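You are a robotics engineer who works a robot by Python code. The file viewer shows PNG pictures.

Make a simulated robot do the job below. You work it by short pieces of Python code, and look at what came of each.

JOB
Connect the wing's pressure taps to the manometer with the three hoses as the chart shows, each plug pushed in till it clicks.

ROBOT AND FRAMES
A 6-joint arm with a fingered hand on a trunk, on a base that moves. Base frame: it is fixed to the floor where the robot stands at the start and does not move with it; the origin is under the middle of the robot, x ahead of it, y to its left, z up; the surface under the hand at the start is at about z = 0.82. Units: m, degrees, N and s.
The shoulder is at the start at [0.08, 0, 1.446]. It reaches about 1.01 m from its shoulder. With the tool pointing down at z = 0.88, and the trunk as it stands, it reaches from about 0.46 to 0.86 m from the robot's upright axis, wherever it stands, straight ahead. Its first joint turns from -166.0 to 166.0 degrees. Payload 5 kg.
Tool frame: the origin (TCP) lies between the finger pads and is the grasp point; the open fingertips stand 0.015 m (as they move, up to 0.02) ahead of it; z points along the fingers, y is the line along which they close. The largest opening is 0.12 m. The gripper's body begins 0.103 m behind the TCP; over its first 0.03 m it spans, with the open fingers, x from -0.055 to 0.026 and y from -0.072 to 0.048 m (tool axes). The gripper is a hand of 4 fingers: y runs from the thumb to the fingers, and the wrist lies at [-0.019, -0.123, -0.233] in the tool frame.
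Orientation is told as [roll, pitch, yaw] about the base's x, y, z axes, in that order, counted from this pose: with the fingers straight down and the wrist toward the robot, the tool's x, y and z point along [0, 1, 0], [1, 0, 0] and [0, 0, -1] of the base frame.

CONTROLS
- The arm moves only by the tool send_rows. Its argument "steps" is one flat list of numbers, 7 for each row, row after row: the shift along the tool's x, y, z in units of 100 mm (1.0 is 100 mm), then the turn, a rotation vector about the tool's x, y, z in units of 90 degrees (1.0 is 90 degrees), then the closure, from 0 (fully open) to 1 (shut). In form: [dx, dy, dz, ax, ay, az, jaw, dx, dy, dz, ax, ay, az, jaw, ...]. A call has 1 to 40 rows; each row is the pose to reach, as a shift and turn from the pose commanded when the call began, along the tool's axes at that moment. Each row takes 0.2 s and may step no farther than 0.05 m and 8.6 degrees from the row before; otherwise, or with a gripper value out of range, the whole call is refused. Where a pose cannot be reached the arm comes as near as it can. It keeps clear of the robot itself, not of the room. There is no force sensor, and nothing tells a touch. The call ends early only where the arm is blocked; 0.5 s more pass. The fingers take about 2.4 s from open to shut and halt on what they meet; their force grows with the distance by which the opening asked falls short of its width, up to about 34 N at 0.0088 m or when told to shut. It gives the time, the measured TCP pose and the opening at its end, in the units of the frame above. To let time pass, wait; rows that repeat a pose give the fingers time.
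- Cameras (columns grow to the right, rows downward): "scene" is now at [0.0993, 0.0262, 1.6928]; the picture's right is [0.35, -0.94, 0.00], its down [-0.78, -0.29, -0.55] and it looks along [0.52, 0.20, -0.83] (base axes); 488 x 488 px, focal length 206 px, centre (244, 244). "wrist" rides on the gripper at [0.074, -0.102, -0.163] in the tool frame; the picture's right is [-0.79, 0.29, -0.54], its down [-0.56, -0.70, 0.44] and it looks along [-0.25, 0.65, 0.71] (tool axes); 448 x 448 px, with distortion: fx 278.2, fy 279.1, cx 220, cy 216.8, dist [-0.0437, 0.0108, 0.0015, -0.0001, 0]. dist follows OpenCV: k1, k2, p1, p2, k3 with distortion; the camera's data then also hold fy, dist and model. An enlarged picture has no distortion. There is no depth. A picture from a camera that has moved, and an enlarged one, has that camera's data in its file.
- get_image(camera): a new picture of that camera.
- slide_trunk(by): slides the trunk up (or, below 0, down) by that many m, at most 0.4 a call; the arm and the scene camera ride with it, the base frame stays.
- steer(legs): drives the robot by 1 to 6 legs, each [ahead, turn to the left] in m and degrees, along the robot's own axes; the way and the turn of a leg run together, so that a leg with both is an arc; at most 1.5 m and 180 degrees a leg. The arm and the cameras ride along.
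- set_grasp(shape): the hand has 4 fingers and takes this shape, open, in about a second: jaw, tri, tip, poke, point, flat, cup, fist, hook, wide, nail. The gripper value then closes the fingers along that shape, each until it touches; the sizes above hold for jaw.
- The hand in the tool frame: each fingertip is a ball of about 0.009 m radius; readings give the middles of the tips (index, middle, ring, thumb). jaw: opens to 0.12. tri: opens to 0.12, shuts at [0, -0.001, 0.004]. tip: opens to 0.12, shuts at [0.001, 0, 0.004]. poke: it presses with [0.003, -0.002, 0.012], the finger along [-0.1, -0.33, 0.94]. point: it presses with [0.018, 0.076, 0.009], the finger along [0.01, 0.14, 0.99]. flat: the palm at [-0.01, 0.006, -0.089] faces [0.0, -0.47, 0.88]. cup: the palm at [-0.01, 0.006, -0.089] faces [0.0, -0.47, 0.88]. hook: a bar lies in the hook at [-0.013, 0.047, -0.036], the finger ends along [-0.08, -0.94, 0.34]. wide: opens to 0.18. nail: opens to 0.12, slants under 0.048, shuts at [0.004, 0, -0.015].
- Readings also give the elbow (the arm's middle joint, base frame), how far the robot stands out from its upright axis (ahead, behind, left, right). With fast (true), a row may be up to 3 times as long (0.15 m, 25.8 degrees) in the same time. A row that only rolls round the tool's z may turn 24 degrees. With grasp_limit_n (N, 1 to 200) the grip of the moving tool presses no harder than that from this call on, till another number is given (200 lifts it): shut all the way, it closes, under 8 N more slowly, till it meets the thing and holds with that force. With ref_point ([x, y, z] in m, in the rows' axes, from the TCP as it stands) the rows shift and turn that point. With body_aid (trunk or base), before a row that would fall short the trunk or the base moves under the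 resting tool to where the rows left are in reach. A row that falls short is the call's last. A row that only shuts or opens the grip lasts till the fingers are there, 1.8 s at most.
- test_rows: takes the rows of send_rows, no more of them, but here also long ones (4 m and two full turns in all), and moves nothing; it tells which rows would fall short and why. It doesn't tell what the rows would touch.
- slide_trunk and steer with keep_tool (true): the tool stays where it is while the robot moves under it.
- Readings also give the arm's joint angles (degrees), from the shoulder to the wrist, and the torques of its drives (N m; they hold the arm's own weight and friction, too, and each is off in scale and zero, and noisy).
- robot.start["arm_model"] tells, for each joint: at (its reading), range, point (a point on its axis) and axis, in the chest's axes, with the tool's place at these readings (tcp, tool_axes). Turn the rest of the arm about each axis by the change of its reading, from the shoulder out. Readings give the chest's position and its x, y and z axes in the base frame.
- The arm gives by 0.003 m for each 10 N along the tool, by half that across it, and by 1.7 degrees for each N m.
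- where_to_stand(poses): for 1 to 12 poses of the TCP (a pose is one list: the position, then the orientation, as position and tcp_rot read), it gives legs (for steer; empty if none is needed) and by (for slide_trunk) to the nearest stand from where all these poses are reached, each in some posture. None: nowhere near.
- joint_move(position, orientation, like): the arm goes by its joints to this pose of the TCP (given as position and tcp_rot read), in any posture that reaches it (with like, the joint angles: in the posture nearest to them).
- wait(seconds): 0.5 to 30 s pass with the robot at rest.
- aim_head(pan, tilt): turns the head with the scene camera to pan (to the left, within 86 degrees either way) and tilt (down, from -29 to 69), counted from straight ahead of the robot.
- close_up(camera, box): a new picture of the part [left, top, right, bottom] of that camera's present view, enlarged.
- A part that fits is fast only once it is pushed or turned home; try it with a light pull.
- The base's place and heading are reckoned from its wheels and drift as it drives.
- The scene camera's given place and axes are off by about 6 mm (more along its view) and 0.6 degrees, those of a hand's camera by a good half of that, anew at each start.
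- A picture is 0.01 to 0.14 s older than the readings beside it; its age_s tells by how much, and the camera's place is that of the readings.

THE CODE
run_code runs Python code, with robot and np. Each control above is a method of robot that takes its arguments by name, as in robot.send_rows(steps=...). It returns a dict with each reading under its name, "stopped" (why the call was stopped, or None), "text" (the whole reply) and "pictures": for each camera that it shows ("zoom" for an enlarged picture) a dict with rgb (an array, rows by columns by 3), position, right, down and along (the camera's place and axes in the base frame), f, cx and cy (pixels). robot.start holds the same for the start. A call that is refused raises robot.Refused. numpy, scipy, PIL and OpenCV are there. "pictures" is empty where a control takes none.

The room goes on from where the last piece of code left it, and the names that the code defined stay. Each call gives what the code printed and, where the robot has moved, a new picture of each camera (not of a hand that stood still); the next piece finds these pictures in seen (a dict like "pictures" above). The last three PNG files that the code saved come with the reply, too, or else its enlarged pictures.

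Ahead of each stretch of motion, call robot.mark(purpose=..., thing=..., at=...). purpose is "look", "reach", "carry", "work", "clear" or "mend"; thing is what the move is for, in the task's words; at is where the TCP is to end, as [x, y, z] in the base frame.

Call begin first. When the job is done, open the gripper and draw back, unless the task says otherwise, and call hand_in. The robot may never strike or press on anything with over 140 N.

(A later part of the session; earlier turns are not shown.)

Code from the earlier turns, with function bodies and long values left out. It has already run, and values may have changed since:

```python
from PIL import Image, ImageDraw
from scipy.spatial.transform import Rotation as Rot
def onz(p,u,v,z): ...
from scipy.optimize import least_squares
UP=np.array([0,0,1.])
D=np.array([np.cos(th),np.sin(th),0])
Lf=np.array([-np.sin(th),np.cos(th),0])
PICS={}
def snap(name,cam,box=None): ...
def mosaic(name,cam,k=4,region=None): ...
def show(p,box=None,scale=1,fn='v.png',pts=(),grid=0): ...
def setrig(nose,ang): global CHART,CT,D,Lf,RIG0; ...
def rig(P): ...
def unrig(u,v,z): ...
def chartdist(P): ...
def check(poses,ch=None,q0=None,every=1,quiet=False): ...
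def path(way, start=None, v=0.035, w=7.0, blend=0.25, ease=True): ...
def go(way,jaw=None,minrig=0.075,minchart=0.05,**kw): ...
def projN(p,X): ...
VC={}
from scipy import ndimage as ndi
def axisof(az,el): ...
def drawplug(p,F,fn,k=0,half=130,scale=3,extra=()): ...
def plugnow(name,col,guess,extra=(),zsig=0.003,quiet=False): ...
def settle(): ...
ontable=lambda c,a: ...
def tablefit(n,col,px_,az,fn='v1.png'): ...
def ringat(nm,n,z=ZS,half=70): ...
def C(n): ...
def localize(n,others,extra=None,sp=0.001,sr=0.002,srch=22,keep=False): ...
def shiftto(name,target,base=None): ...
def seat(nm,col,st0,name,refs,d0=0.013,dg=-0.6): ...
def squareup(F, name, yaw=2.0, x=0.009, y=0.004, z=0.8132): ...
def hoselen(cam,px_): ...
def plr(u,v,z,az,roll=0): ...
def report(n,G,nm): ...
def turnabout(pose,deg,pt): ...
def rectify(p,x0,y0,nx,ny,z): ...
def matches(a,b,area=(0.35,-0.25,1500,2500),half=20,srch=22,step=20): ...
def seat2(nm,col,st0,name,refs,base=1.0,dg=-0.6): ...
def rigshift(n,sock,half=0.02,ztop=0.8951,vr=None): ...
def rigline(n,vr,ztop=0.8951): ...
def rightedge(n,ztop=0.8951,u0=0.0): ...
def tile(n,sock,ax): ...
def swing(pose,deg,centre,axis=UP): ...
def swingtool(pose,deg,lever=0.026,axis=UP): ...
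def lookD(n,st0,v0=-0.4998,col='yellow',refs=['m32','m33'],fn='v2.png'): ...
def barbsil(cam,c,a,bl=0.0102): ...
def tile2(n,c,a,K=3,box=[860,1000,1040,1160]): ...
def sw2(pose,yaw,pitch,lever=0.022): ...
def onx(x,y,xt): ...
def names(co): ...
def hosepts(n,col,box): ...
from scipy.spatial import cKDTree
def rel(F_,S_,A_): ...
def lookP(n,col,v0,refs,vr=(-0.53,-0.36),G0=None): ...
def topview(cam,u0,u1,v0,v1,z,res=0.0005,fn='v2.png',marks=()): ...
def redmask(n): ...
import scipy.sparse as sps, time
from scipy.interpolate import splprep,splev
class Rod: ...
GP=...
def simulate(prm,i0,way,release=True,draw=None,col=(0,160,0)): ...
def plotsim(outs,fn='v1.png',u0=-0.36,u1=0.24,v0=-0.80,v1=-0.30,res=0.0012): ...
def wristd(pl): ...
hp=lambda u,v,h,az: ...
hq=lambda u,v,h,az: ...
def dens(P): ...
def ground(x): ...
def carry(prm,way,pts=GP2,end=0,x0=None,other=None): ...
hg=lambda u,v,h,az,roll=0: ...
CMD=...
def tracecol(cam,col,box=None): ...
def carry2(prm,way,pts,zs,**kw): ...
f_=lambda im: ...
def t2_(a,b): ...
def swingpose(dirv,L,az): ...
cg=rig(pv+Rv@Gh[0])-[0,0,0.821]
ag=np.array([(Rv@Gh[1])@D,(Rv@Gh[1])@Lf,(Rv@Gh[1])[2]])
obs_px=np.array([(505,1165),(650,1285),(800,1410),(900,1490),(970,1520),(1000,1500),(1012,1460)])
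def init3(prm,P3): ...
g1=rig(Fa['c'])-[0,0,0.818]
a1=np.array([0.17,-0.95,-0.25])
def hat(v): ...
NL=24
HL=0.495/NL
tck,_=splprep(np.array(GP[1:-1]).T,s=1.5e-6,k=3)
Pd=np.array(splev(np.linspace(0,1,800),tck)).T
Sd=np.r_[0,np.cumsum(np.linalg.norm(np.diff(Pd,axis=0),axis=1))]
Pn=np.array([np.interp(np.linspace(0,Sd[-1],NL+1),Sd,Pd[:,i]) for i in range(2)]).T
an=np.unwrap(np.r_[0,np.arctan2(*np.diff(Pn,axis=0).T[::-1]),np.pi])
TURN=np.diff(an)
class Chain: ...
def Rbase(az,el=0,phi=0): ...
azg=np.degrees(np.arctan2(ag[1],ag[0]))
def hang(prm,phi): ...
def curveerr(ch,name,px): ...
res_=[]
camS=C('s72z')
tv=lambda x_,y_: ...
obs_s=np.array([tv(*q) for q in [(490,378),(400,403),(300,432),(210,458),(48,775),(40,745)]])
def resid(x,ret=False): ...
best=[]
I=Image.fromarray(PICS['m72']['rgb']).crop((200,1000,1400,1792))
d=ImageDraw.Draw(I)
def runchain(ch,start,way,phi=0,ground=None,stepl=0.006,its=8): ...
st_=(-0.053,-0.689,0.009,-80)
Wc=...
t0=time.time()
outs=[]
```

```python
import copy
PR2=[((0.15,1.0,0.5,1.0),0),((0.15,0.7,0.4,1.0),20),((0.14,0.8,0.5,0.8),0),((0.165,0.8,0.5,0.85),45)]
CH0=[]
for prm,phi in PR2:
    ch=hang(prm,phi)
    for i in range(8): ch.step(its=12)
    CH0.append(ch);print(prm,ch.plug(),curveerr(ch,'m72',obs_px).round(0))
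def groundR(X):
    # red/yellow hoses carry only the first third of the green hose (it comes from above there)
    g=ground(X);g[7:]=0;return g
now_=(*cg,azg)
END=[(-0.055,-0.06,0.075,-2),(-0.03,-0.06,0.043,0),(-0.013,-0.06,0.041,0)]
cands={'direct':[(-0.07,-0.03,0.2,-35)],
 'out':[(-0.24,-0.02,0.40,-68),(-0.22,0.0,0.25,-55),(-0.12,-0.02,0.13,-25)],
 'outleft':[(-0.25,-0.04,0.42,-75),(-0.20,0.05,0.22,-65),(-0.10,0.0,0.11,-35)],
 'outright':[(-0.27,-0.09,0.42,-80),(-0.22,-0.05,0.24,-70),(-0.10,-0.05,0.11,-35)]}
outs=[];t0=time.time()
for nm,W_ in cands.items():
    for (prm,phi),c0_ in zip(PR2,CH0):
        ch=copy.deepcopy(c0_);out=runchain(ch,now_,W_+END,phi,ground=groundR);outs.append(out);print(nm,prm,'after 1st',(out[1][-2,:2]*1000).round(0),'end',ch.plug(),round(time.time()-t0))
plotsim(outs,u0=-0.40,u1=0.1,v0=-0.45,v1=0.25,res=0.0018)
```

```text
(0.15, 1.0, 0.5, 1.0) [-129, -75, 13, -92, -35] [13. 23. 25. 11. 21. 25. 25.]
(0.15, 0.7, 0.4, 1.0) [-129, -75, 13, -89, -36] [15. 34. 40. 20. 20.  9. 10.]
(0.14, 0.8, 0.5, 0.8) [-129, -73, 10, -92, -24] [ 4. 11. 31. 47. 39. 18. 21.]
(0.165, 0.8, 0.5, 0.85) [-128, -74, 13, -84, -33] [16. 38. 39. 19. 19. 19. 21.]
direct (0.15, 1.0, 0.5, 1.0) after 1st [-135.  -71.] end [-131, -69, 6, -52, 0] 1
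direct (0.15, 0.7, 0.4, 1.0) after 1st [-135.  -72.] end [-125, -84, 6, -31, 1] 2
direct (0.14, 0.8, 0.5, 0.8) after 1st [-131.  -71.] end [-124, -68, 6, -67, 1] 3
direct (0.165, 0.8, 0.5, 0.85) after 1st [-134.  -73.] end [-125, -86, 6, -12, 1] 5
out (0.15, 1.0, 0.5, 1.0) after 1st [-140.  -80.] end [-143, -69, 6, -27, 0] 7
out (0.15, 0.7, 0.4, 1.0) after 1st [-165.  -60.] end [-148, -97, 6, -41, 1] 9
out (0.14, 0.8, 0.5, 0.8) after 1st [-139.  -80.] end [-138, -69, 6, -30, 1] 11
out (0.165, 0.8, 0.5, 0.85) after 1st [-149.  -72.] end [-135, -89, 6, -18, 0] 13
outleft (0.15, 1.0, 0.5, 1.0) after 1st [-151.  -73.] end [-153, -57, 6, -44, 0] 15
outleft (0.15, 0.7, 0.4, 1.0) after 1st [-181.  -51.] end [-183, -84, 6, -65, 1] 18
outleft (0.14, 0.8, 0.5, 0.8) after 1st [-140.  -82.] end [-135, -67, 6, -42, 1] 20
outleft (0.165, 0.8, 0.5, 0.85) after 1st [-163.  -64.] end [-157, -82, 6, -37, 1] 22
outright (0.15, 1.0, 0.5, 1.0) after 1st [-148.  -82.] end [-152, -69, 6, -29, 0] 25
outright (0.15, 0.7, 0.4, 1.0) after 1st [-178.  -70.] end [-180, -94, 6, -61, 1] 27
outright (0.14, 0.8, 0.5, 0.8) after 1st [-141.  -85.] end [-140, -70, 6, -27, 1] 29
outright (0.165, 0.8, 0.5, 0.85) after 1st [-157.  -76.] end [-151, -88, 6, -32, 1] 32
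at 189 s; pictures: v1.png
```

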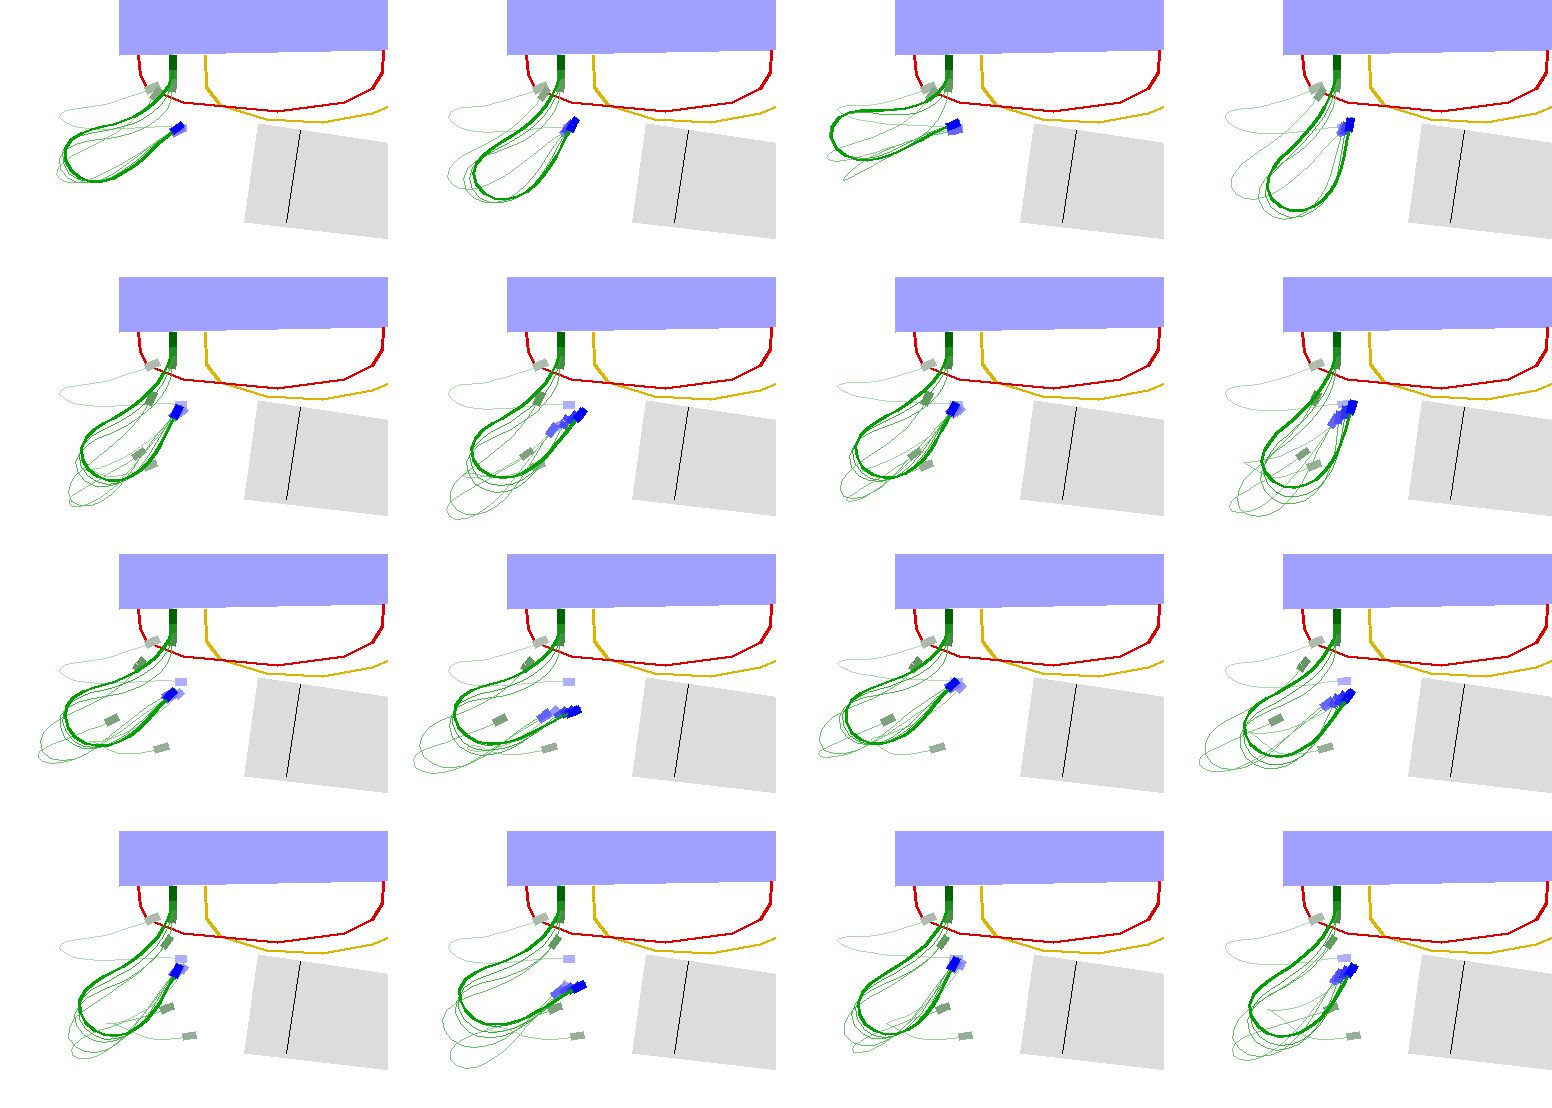

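```python
cands={'a':[(-0.22,-0.17,0.45,-80),(-0.20,-0.15,0.36,-75),(-0.13,-0.07,0.20,-50)],
 'b':[(-0.20,-0.20,0.40,-80),(-0.16,-0.10,0.28,-65),(-0.10,-0.05,0.14,-35)],
 'c':[(-0.20,-0.08,0.30,-80),(-0.17,-0.10,0.14,-80),(-0.12,-0.10,0.08,-55)],
 'd':[(-0.24,-0.05,0.30,-75),(-0.20,-0.085,0.12,-70),(-0.12,-0.08,0.08,-35)]}
outs=[];t0=time.time()
for nm,W_ in cands.items():
    ps=path([hg(*w_) for w_ in W_+END[:1]],start=CMD,v=0.03,w=5.5);W,Q=check(ps)
    for (prm,phi),c0_ in zip(PR2,CH0):
        ch=copy.deepcopy(c0_);out=runchain(ch,now_,W_+END,phi,ground=groundR);outs.append(out);print(nm,prm,'via',[(o[-2]*1000).round(0).tolist() for o in out[1:4]],'end',ch.plug(),round(time.time()-t0))
plotsim(outs,u0=-0.40,u1=0.1,v0=-0.45,v1=0.25,res=0.0018)
```

```text
{'err': np.float64(0.0), 'arm_rig': np.float64(0.197), 'arm_chart': np.float64(0.288), 'cam_chart': np.float64(0.222), 'cam_rig': np.float64(0.11), 'hand_chart': np.float64(0.076)} q end [   1.   41.    0.   38.   33.  -96. -117.] elbow 38.0 104.0 J5 109.0 J6 117.0
a (0.15, 1.0, 0.5, 1.0) via [[-139.0, -91.0, 19.0], [-144.0, -86.0, 15.0], [-148.0, -77.0, 6.0]] end [-145, -76, 6, -31, 0] 3
a (0.15, 0.7, 0.4, 1.0) via [[-152.0, -92.0, 19.0], [-161.0, -88.0, 15.0], [-164.0, -79.0, 6.0]] end [-153, -99, 6, -45, 1] 6
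a (0.14, 0.8, 0.5, 0.8) via [[-140.0, -91.0, 17.0], [-144.0, -84.0, 12.0], [-146.0, -77.0, 6.0]] end [-143, -73, 6, -27, 1] 8
a (0.165, 0.8, 0.5, 0.85) via [[-160.0, -87.0, 19.0], [-173.0, -82.0, 15.0], [-177.0, -74.0, 6.0]] end [-170, -92, 6, -45, 1] 11
{'err': np.float64(0.0), 'arm_rig': np.float64(0.197), 'arm_chart': np.float64(0.288), 'cam_chart': np.float64(0.227), 'cam_rig': np.float64(0.11), 'hand_chart': np.float64(0.08)} q end [   1.   41.    0.   38.   33.  -96. -117.] elbow 38.0 104.0 J5 109.0 J6 117.0
b (0.15, 1.0, 0.5, 1.0) via [[-139.0, -91.0, 17.0], [-143.0, -81.0, 10.0], [-144.0, -76.0, 6.0]] end [-143, -76, 6, -31, 0] 14
b (0.15, 0.7, 0.4, 1.0) via [[-139.0, -92.0, 17.0], [-143.0, -82.0, 11.0], [-145.0, -78.0, 6.0]] end [-132, -95, 6, -32, 1] 17
b (0.14, 0.8, 0.5, 0.8) via [[-141.0, -90.0, 15.0], [-144.0, -78.0, 7.0], [-142.0, -74.0, 6.0]] end [-140, -73, 6, -31, 1] 19
b (0.165, 0.8, 0.5, 0.85) via [[-137.0, -88.0, 17.0], [-142.0, -79.0, 10.0], [-143.0, -76.0, 6.0]] end [-130, -92, 6, -15, 1] 21
{'err': np.float64(0.0), 'arm_rig': np.float64(0.181), 'arm_chart': np.float64(0.223), 'cam_chart': np.float64(0.132), 'cam_rig': np.float64(0.11), 'hand_chart': np.float64(0.07)} q end [   1.   41.    0.   38.   33.  -96. -117.] elbow 38.0 103.0 J5 108.0 J6 117.0
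c (0.15, 1.0, 0.5, 1.0) via [[-138.0, -77.0, 10.0], [-139.0, -72.0, 6.0], [-137.0, -70.0, 6.0]] end [-137, -72, 6, -31, 0] 24
c (0.15, 0.7, 0.4, 1.0) via [[-137.0, -77.0, 11.0], [-139.0, -73.0, 6.0], [-137.0, -71.0, 6.0]] end [-125, -90, 6, -27, 1] 26
c (0.14, 0.8, 0.5, 0.8) via [[-139.0, -76.0, 7.0], [-137.0, -72.0, 6.0], [-134.0, -69.0, 6.0]] end [-135, -70, 6, -35, 1] 28
c (0.165, 0.8, 0.5, 0.85) via [[-136.0, -76.0, 10.0], [-137.0, -72.0, 6.0], [-135.0, -70.0, 6.0]] end [-123, -88, 6, -8, 1] 30
{'err': np.float64(0.0), 'arm_rig': np.float64(0.195), 'arm_chart': np.float64(0.231), 'cam_chart': np.float64(0.136), 'cam_rig': np.float64(0.11), 'hand_chart': np.float64(0.076)} q end [   1.   41.    0.   38.   33.  -96. -117.] elbow 38.0 102.0 J5 108.0 J6 117.0
d (0.15, 1.0, 0.5, 1.0) via [[-139.0, -76.0, 9.0], [-139.0, -70.0, 6.0], [-138.0, -70.0, 6.0]] end [-138, -73, 6, -22, 0] 32
d (0.15, 0.7, 0.4, 1.0) via [[-139.0, -76.0, 10.0], [-139.0, -70.0, 6.0], [-139.0, -70.0, 6.0]] end [-117, -94, 6, -18, 1] 34
d (0.14, 0.8, 0.5, 0.8) via [[-140.0, -76.0, 7.0], [-137.0, -71.0, 6.0], [-136.0, -69.0, 6.0]] end [-137, -71, 6, -25, 1] 36
d (0.165, 0.8, 0.5, 0.85) via [[-138.0, -76.0, 9.0], [-137.0, -70.0, 6.0], [-137.0, -69.0, 6.0]] end [-120, -90, 6, -4, 1] 38
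at 189 s; pictures: v1.png
```

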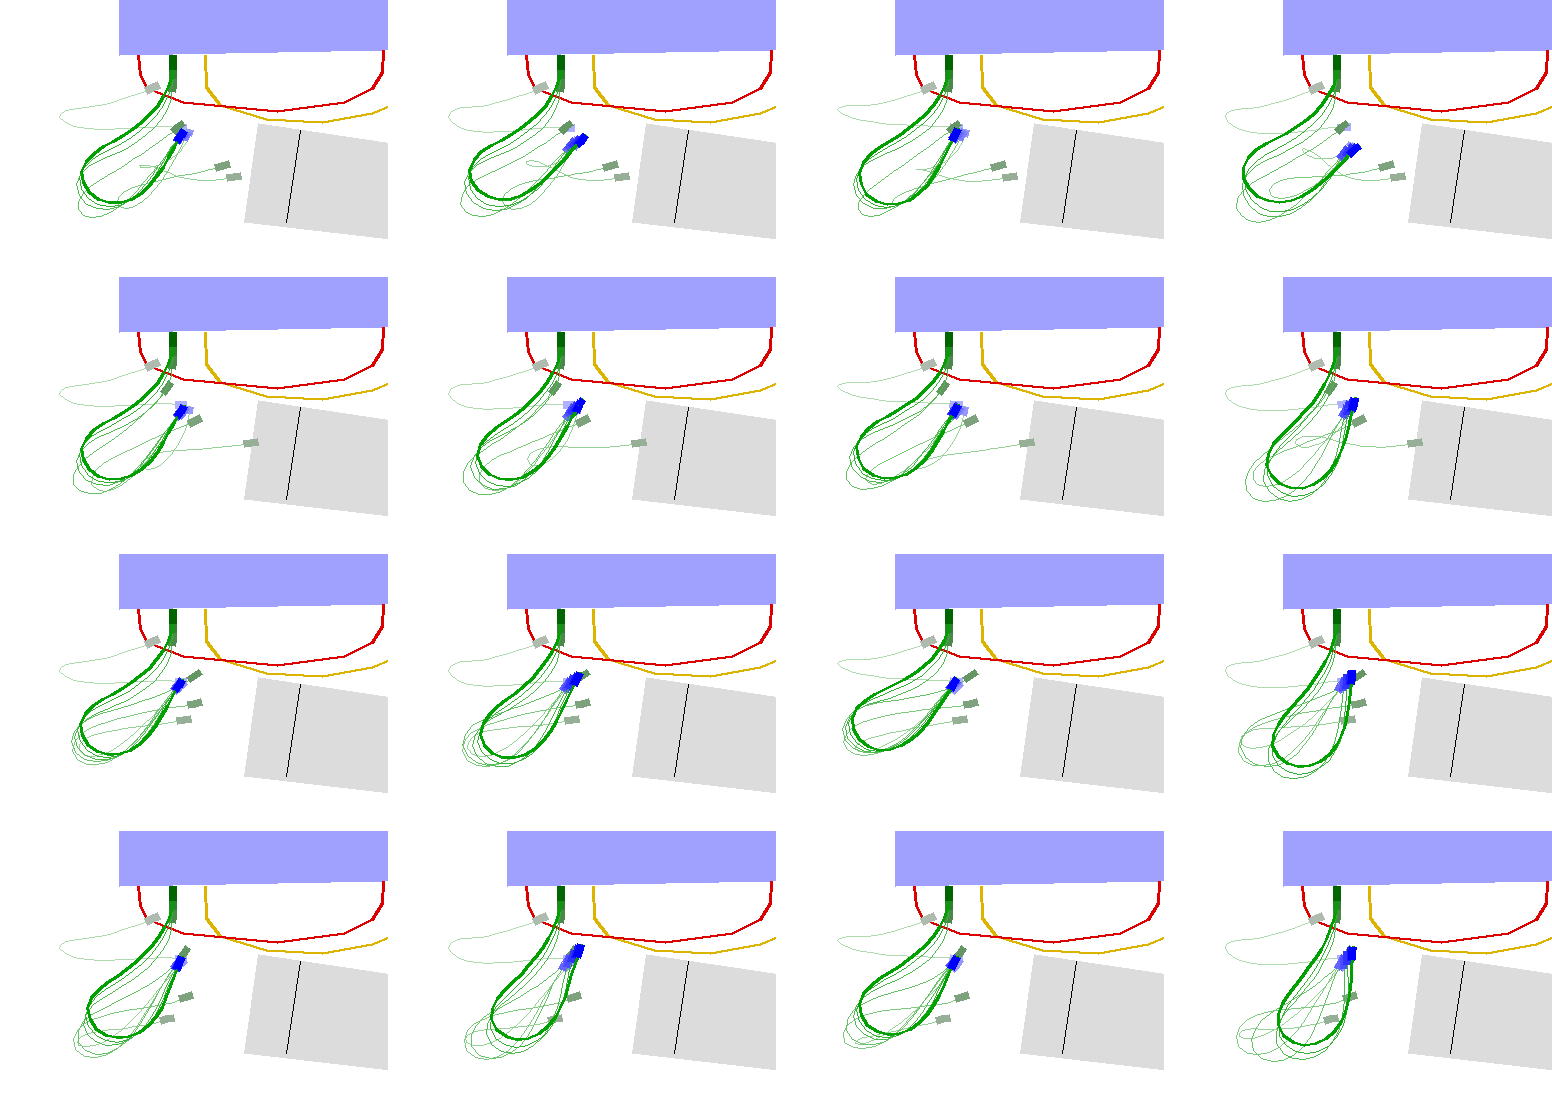

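```python
cands={'e':[(-0.15,-0.09,0.43,-80),(-0.22,-0.17,0.50,-85),(-0.21,-0.16,0.40,-80),(-0.13,-0.07,0.20,-55)],
 'f':[(-0.15,-0.10,0.43,-82),(-0.22,-0.21,0.53,-90),(-0.21,-0.19,0.41,-85),(-0.13,-0.07,0.20,-55)],
 'g':[(-0.17,-0.09,0.43,-80),(-0.27,-0.20,0.49,-85),(-0.22,-0.15,0.37,-80),(-0.13,-0.07,0.20,-55)]}
outs=[];t0=time.time()
for nm,W_ in cands.items():
    ps=path([hg(*w_) for w_ in W_+END[:1]],start=CMD,v=0.03,w=5.5);W,Q=check(ps)
    for (prm,phi),c0_ in zip(PR2,CH0):
        ch=copy.deepcopy(c0_);out=runchain(ch,now_,W_+END,phi,ground=groundR);outs.append(out);print(nm,prm,'via',[(o[-2]*1000).round(0).tolist() for o in out[2:4]],'end',ch.plug(),'chart',round(min(chartdist(unrig(u,v,0.821+h)) for o in out for u,v,h in o),3))
plotsim(outs,u0=-0.40,u1=0.1,v0=-0.45,v1=0.25,res=0.0018)
```

```text
{'err': np.float64(0.0), 'arm_rig': np.float64(0.197), 'arm_chart': np.float64(0.288), 'cam_chart': np.float64(0.222), 'cam_rig': np.float64(0.11), 'hand_chart': np.float64(0.081)} q end [   1.   41.    0.   38.   33.  -96. -117.] elbow 38.0 104.0 J5 109.0 J6 117.0
e (0.15, 1.0, 0.5, 1.0) via [[-251.0, -86.0, 33.0], [-251.0, -79.0, 18.0]] end [-242, -65, 6, -104, 1] chart 0.113
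e (0.15, 0.7, 0.4, 1.0) via [[-263.0, -79.0, 38.0], [-262.0, -72.0, 19.0]] end [-254, -60, 6, -105, 1] chart 0.117
e (0.14, 0.8, 0.5, 0.8) via [[-168.0, -90.0, 20.0], [-175.0, -82.0, 15.0]] end [-171, -68, 6, -48, 1] chart 0.131
e (0.165, 0.8, 0.5, 0.85) via [[-262.0, -53.0, 30.0], [-262.0, -45.0, 18.0]] end [-259, -34, 6, -100, 1] chart 0.143
{'err': np.float64(0.0), 'arm_rig': np.float64(0.197), 'arm_chart': np.float64(0.288), 'cam_chart': np.float64(0.218), 'cam_rig': np.float64(0.11), 'hand_chart': np.float64(0.075)} q end [   1.   41.    0.   38.   33.  -96. -117.] elbow 38.0 104.0 J5 111.0 J6 117.0
f (0.15, 1.0, 0.5, 1.0) via [[-244.0, -124.0, 63.0], [-243.0, -111.0, 19.0]] end [-235, -96, 6, -97, 1] chart 0.077
f (0.15, 0.7, 0.4, 1.0) via [[-255.0, -115.0, 68.0], [-253.0, -103.0, 19.0]] end [-247, -90, 6, -96, 1] chart 0.082
f (0.14, 0.8, 0.5, 0.8) via [[-236.0, -125.0, 44.0], [-234.0, -110.0, 17.0]] end [-224, -98, 6, -91, 1] chart 0.078
f (0.165, 0.8, 0.5, 0.85) via [[-252.0, -89.0, 60.0], [-251.0, -77.0, 18.0]] end [-250, -65, 6, -90, 1] chart 0.107
{'err': np.float64(0.0), 'arm_rig': np.float64(0.197), 'arm_chart': np.float64(0.288), 'cam_chart': np.float64(0.215), 'cam_rig': np.float64(0.11), 'hand_chart': np.float64(0.082)} q end [   1.   41.    0.   38.   33.  -96. -117.] elbow 38.0 104.0 J5 109.0 J6 117.0
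g (0.15, 1.0, 0.5, 1.0) via [[-301.0, -116.0, 23.0], [-296.0, -104.0, 16.0]] end [-283, -98, 6, -116, 1] chart 0.075
g (0.15, 0.7, 0.4, 1.0) via [[-313.0, -109.0, 28.0], [-306.0, -96.0, 16.0]] end [-295, -91, 6, -111, 1] chart 0.082
g (0.14, 0.8, 0.5, 0.8) via [[-177.0, -98.0, 19.0], [-184.0, -86.0, 13.0]] end [-178, -74, 6, -52, 1] chart 0.111
g (0.165, 0.8, 0.5, 0.85) via [[-223.0, -73.0, 21.0], [-232.0, -62.0, 17.0]] end [-231, -59, 6, -83, 1] chart 0.111
at 189 s; pictures: v1.png
```

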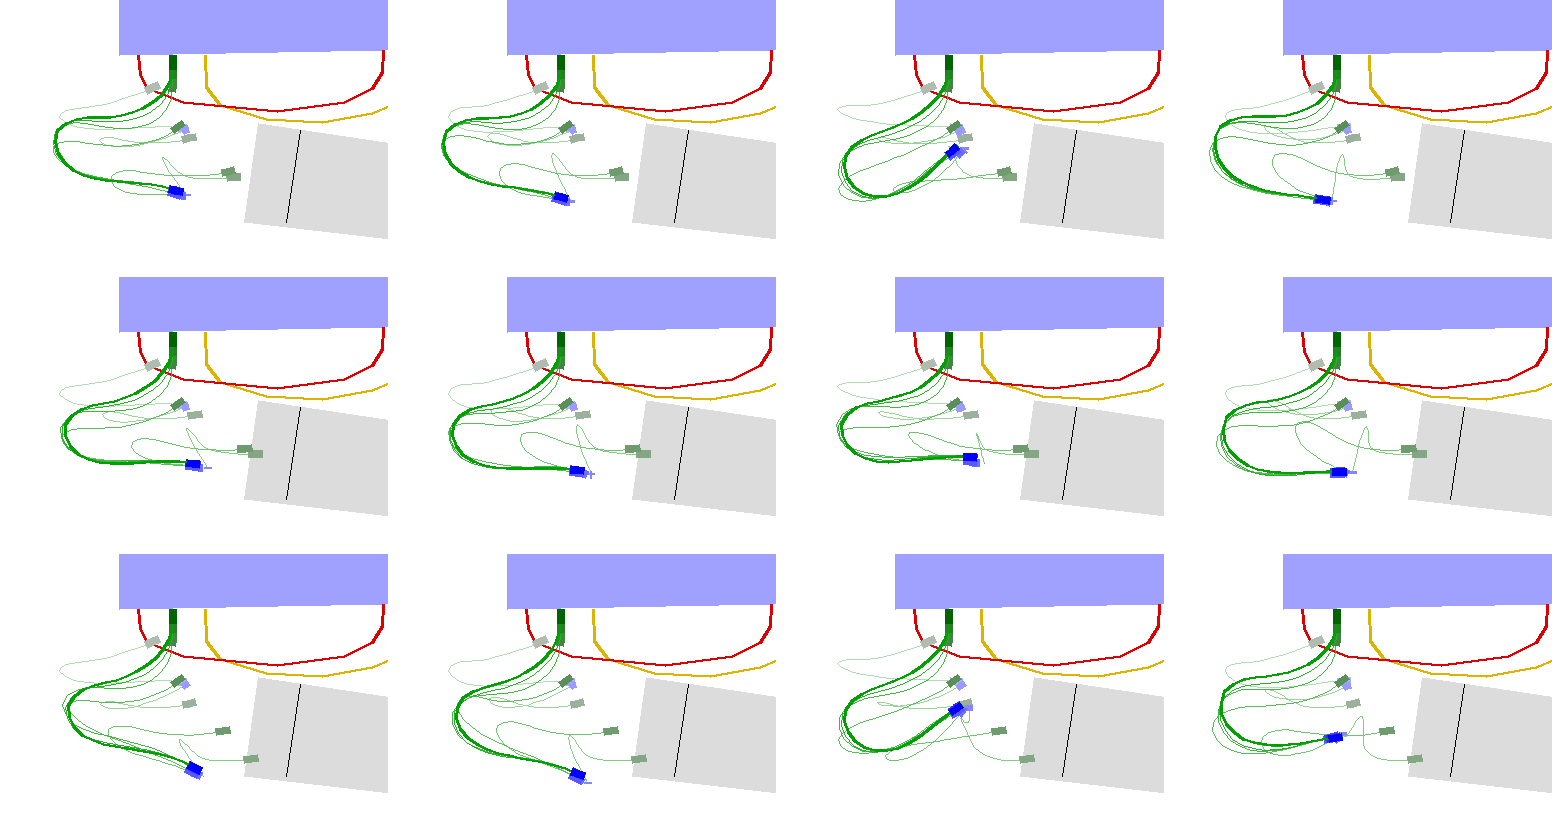

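```python
We=[(-0.135,-0.09,0.43,-82),(-0.195,-0.165,0.505,-86)]
robot.mark(purpose='mend',thing='free green plug: set it down clear of the other hoses',at=[float(x) for x in hg(*We[-1])[0]])
go([hg(*w_) for w_ in We],start=CMD,ref=CMD,v=0.024,w=5)
settle();mosaic('m73','wrist',3,[0,0,448,448]);show(PICS['m73'],None,0.7,'v1.png',grid=100)
snap('s73z','scene',[130,200,260,330]);Image.fromarray(PICS['s73z']['rgb']).resize((900,900),Image.BICUBIC).save('v2.png')
```

```text
{'err': np.float64(0.0), 'arm_rig': np.float64(0.237), 'arm_chart': np.float64(0.323), 'cam_chart': np.float64(0.35), 'cam_rig': np.float64(0.389), 'hand_chart': np.float64(0.188)} q end [ -17.   52.    0.   96.    9. -111.   -8.] elbow 96.0 105.0 J5 111.0 J6 35.0
t 192.2 stopped None pos [0.5451 0.4043 1.3122] rot [0.2, 0.3, -168.4] err mm [-4.3 -0.4  0.2] deg [-0.14 -0.33  0.4 ] gap 0.0047 chest z 1.4966
  q [-16.5, 52.6, 0.0, 94.8, 9.4, -111.2, -8.1] tau [-1.03, 30.52, 0.12, 5.6, 0.4, 0.94, -0.05] tips [0.0049, 0.0095, -0.0136] [0.0053, -0.0149, -0.0166] {"joints allow a turn about the tool's z of": [50.0, -50.0]}
at 198 s; pictures: scene, wrist, v1.png, v2.png
```

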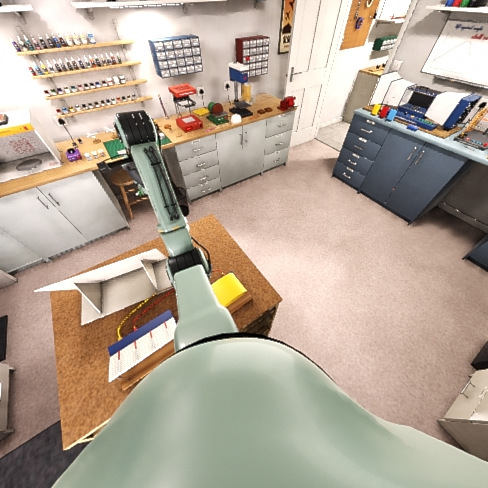

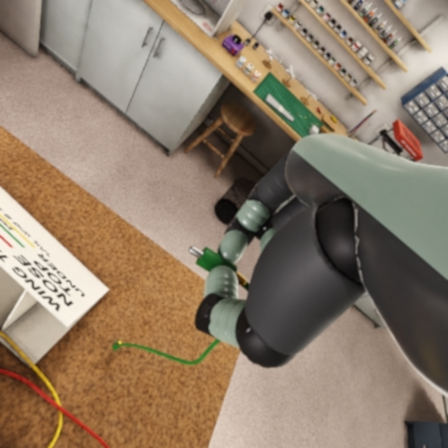

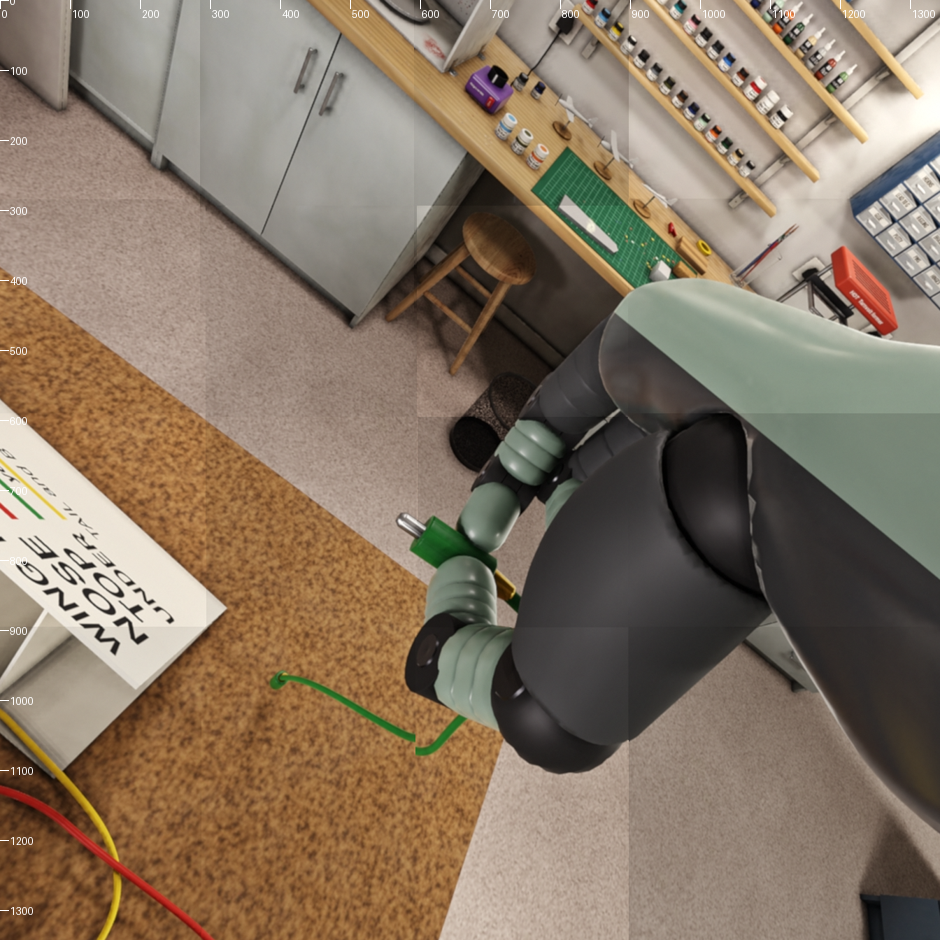

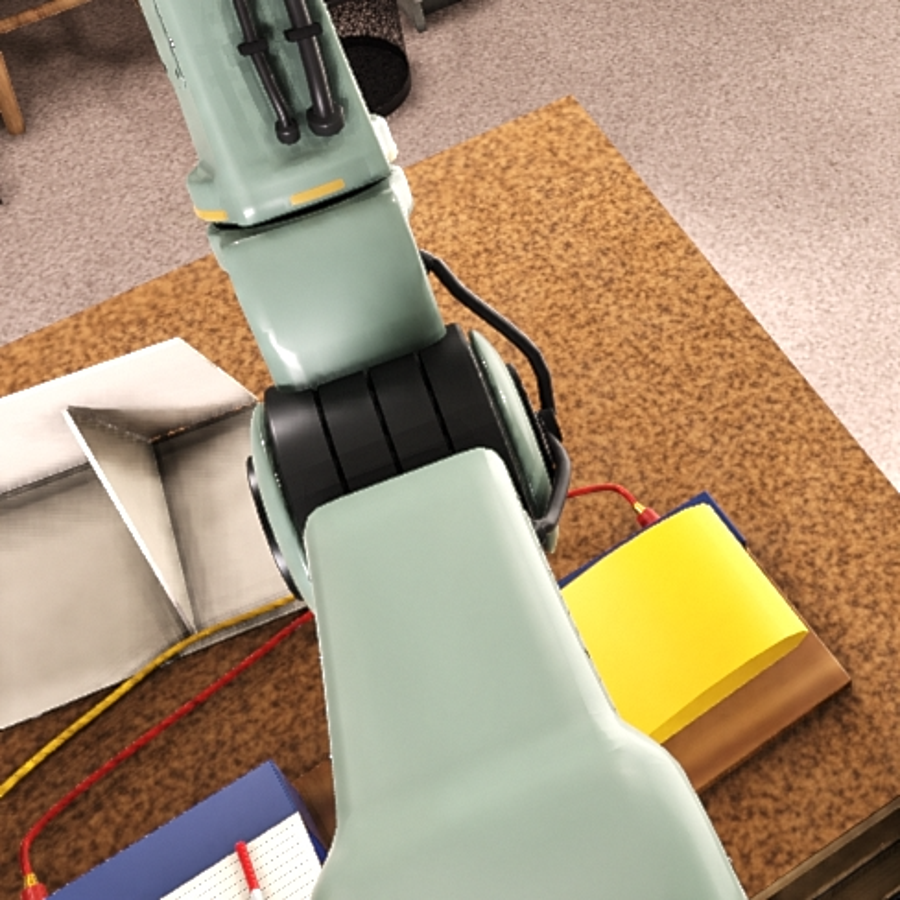

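```python
for i in range(4):
    z_=snap('z73','wrist',[70,295,170,395]);im=z_['rgb'].astype('f4');m=(im[...,1]>im[...,0]*1.25+2)&(im[...,1]>im[...,2]*1.25)&(im[...,1]>15)
    dt_=ndi.distance_transform_edt(ndi.binary_fill_holes(ndi.binary_closing(m,iterations=4)));y_,x_=np.unravel_index(dt_.argmax(),dt_.shape)
    print([(rig(onz(C('z73'),x_,y_,z))*1000).round(0).tolist() for z in (0.84,0.87)])
Image.fromarray(z_['rgb']).resize((800,800),Image.BICUBIC).save('v1.png')
```

```text
[[-254.0, -94.0, 840.0], [-247.0, -100.0, 870.0]]
[[-260.0, -100.0, 840.0], [-252.0, -105.0, 870.0]]
[[-254.0, -106.0, 840.0], [-246.0, -112.0, 870.0]]
[[-237.0, -112.0, 840.0], [-230.0, -117.0, 870.0]]
at 201 s; pictures: v1.png
```

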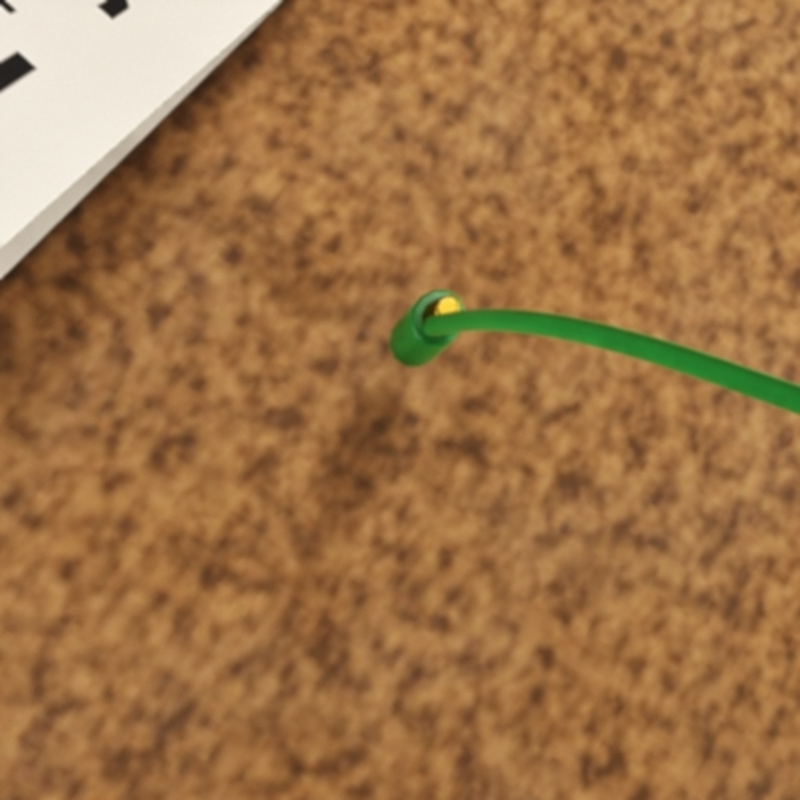

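```python
Wd=[hg(-0.178,-0.155,0.45,-85),hg(-0.17,-0.135,0.37,-80),hg(-0.115,-0.065,0.20,-55,2),hg(-0.062,-0.056,0.10,-14,6),hg(-0.052,-0.06,0.075,-1,6)]
robot.mark(purpose='carry',thing='first green plug to the TOP tap',at=[float(x) for x in Wd[-1][0]])
go(Wd,start=CMD,ref=CMD,v=0.026,w=5.5)
settle();mosaic('m74','wrist',4,[0,0,448,448]);localize('m74',['m4','m5','m6','m7','m21','m45','m46','m49','m70'])
show(PICS['m74'],None,0.5,'v2.png',grid=100)
snap('s74z','scene',[150,200,280,330]);Image.fromarray(PICS['s74z']['rgb']).resize((900,900),Image.BICUBIC).save('v3.png')
F3=plugnow('m74','green',(np.array([0.0108,-0.002,-0.014]),axisof(np.radians(3),np.radians(-3))));drawplug(C('m74'),F3,'v1.png',half=150)
```

```text
{'err': np.float64(0.0), 'arm_rig': np.float64(0.201), 'arm_chart': np.float64(0.268), 'cam_chart': np.float64(0.235), 'cam_rig': np.float64(0.12), 'hand_chart': np.float64(0.083)} q end [  -1.   38.    0.   47.   28.  -97. -114.] elbow 47.0 99.0 J5 111.0 J6 114.0
t 207.2 stopped None pos [0.669  0.5174 0.8815] rot [0.0, 5.7, -83.5] err mm [-1.9  0.4 -0.5] deg [-0.3  -0.03  0.3 ] gap 0.0048 chest z 1.4966
  q [-1.2, 38.1, 0.0, 46.0, 28.5, -97.2, -114.3] tau [-1.69, 27.47, 0.64, 7.03, 1.26, -0.63, 0.0] tips [0.0049, 0.0095, -0.0136] [0.0025, -0.0152, -0.0168] {"joints allow a turn about the tool's z of": [240.0, -20.0]}
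m74 400 corr mm [-1.51  1.03 -0.48] deg [ 0.072 -0.029  0.03 ] rms 0.44
plug rig mm [-55.8 -57.8 891.6] az/el [ -8.5 -21.6] | tool mm [  6.9  -1.3 -10.4] yaw/pitch [10.  20.6] [(70, 43)] 0.38 [25.7   6.82  9.31  2.58]
at 207 s; pictures: scene, wrist, v2.png, v3.png, v1.png
```

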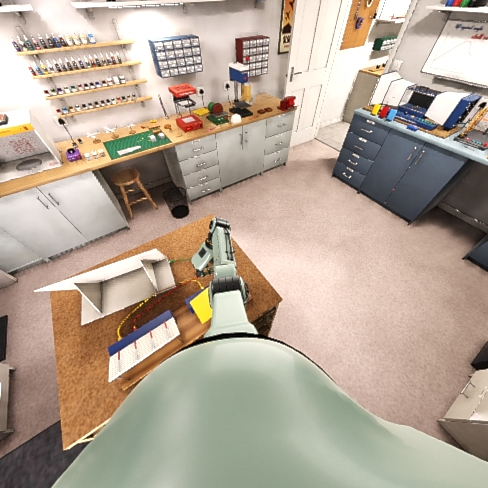

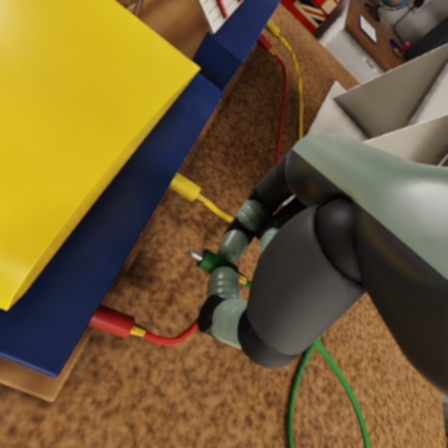

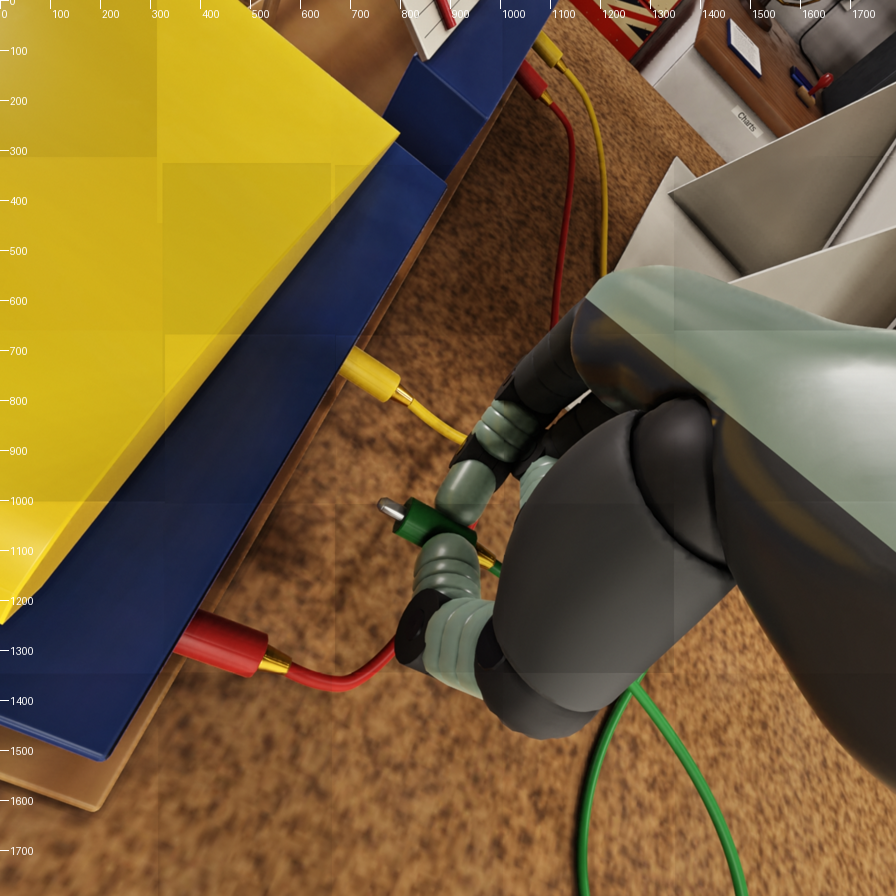

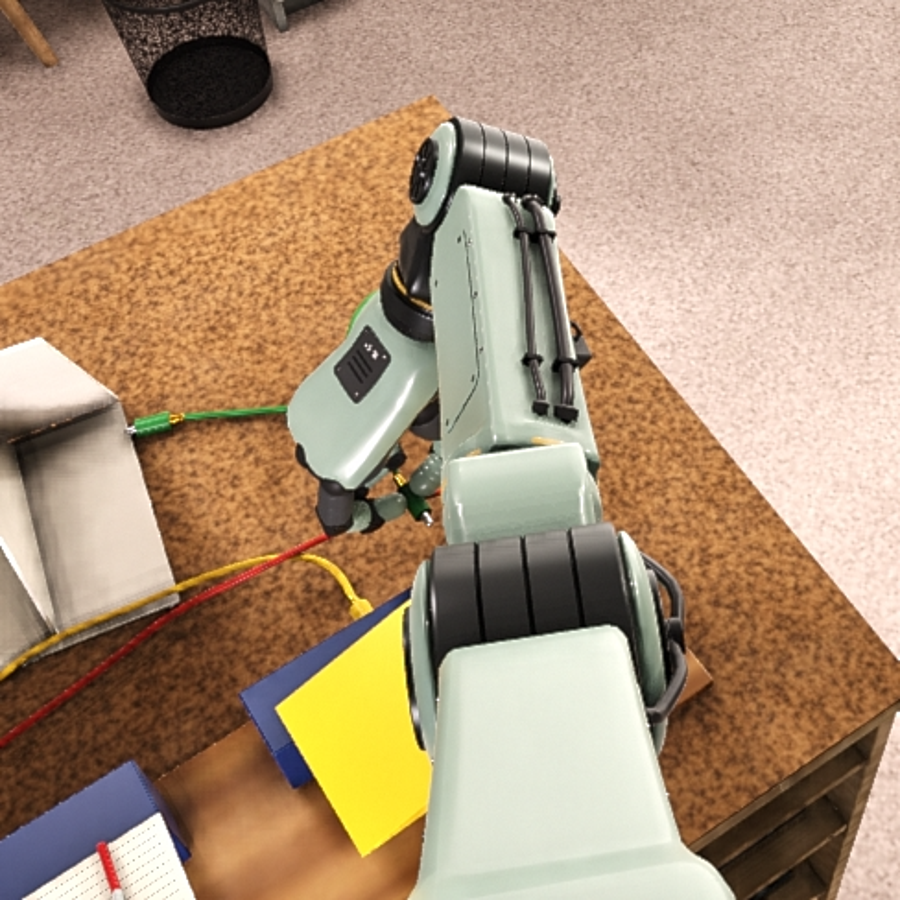

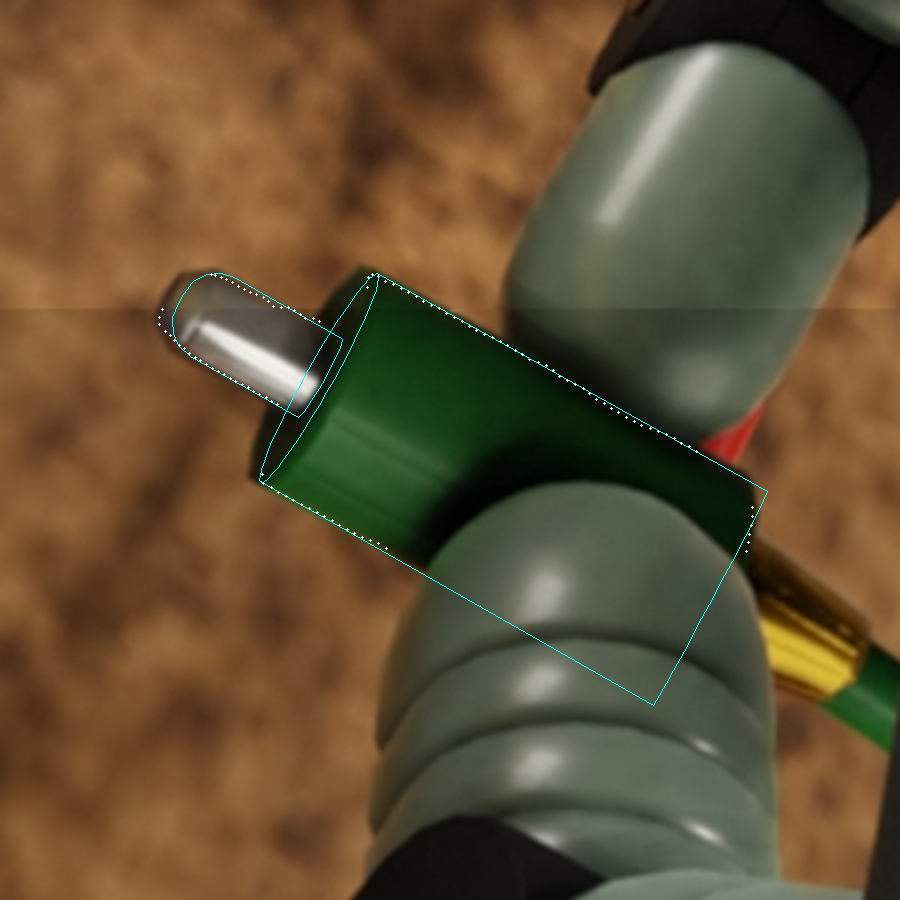

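```python
VC['s74z']=VC['s72z'].copy();localize('s74z',['m45','m49','m5','m70','m46','m4','m72'],sp=0.006,sr=0.01,keep=True)
topview(C('s74z'),-0.40,0.0,-0.3,0.2,0.825,res=0.0005,fn='v1.png');topview(C('m74'),-0.40,0.0,-0.3,0.2,0.825,res=0.0005,fn='v2.png')
a=np.array(Image.open('v1.png')).astype('f4');b=np.array(Image.open('v2.png')).astype('f4');gb=(b[...,1]>b[...,0]*1.2+2)&(b[...,1]>b[...,2]*1.2)
a[gb]=(0,255,120);Image.fromarray(a.astype('u1')).save('v3.png')
```

```text
s74z 400 corr mm [-3.76  0.2   0.4 ] deg [-0.393  0.24  -0.114] rms 0.25
at 207 s; pictures: v1.png, v2.png, v3.png
```

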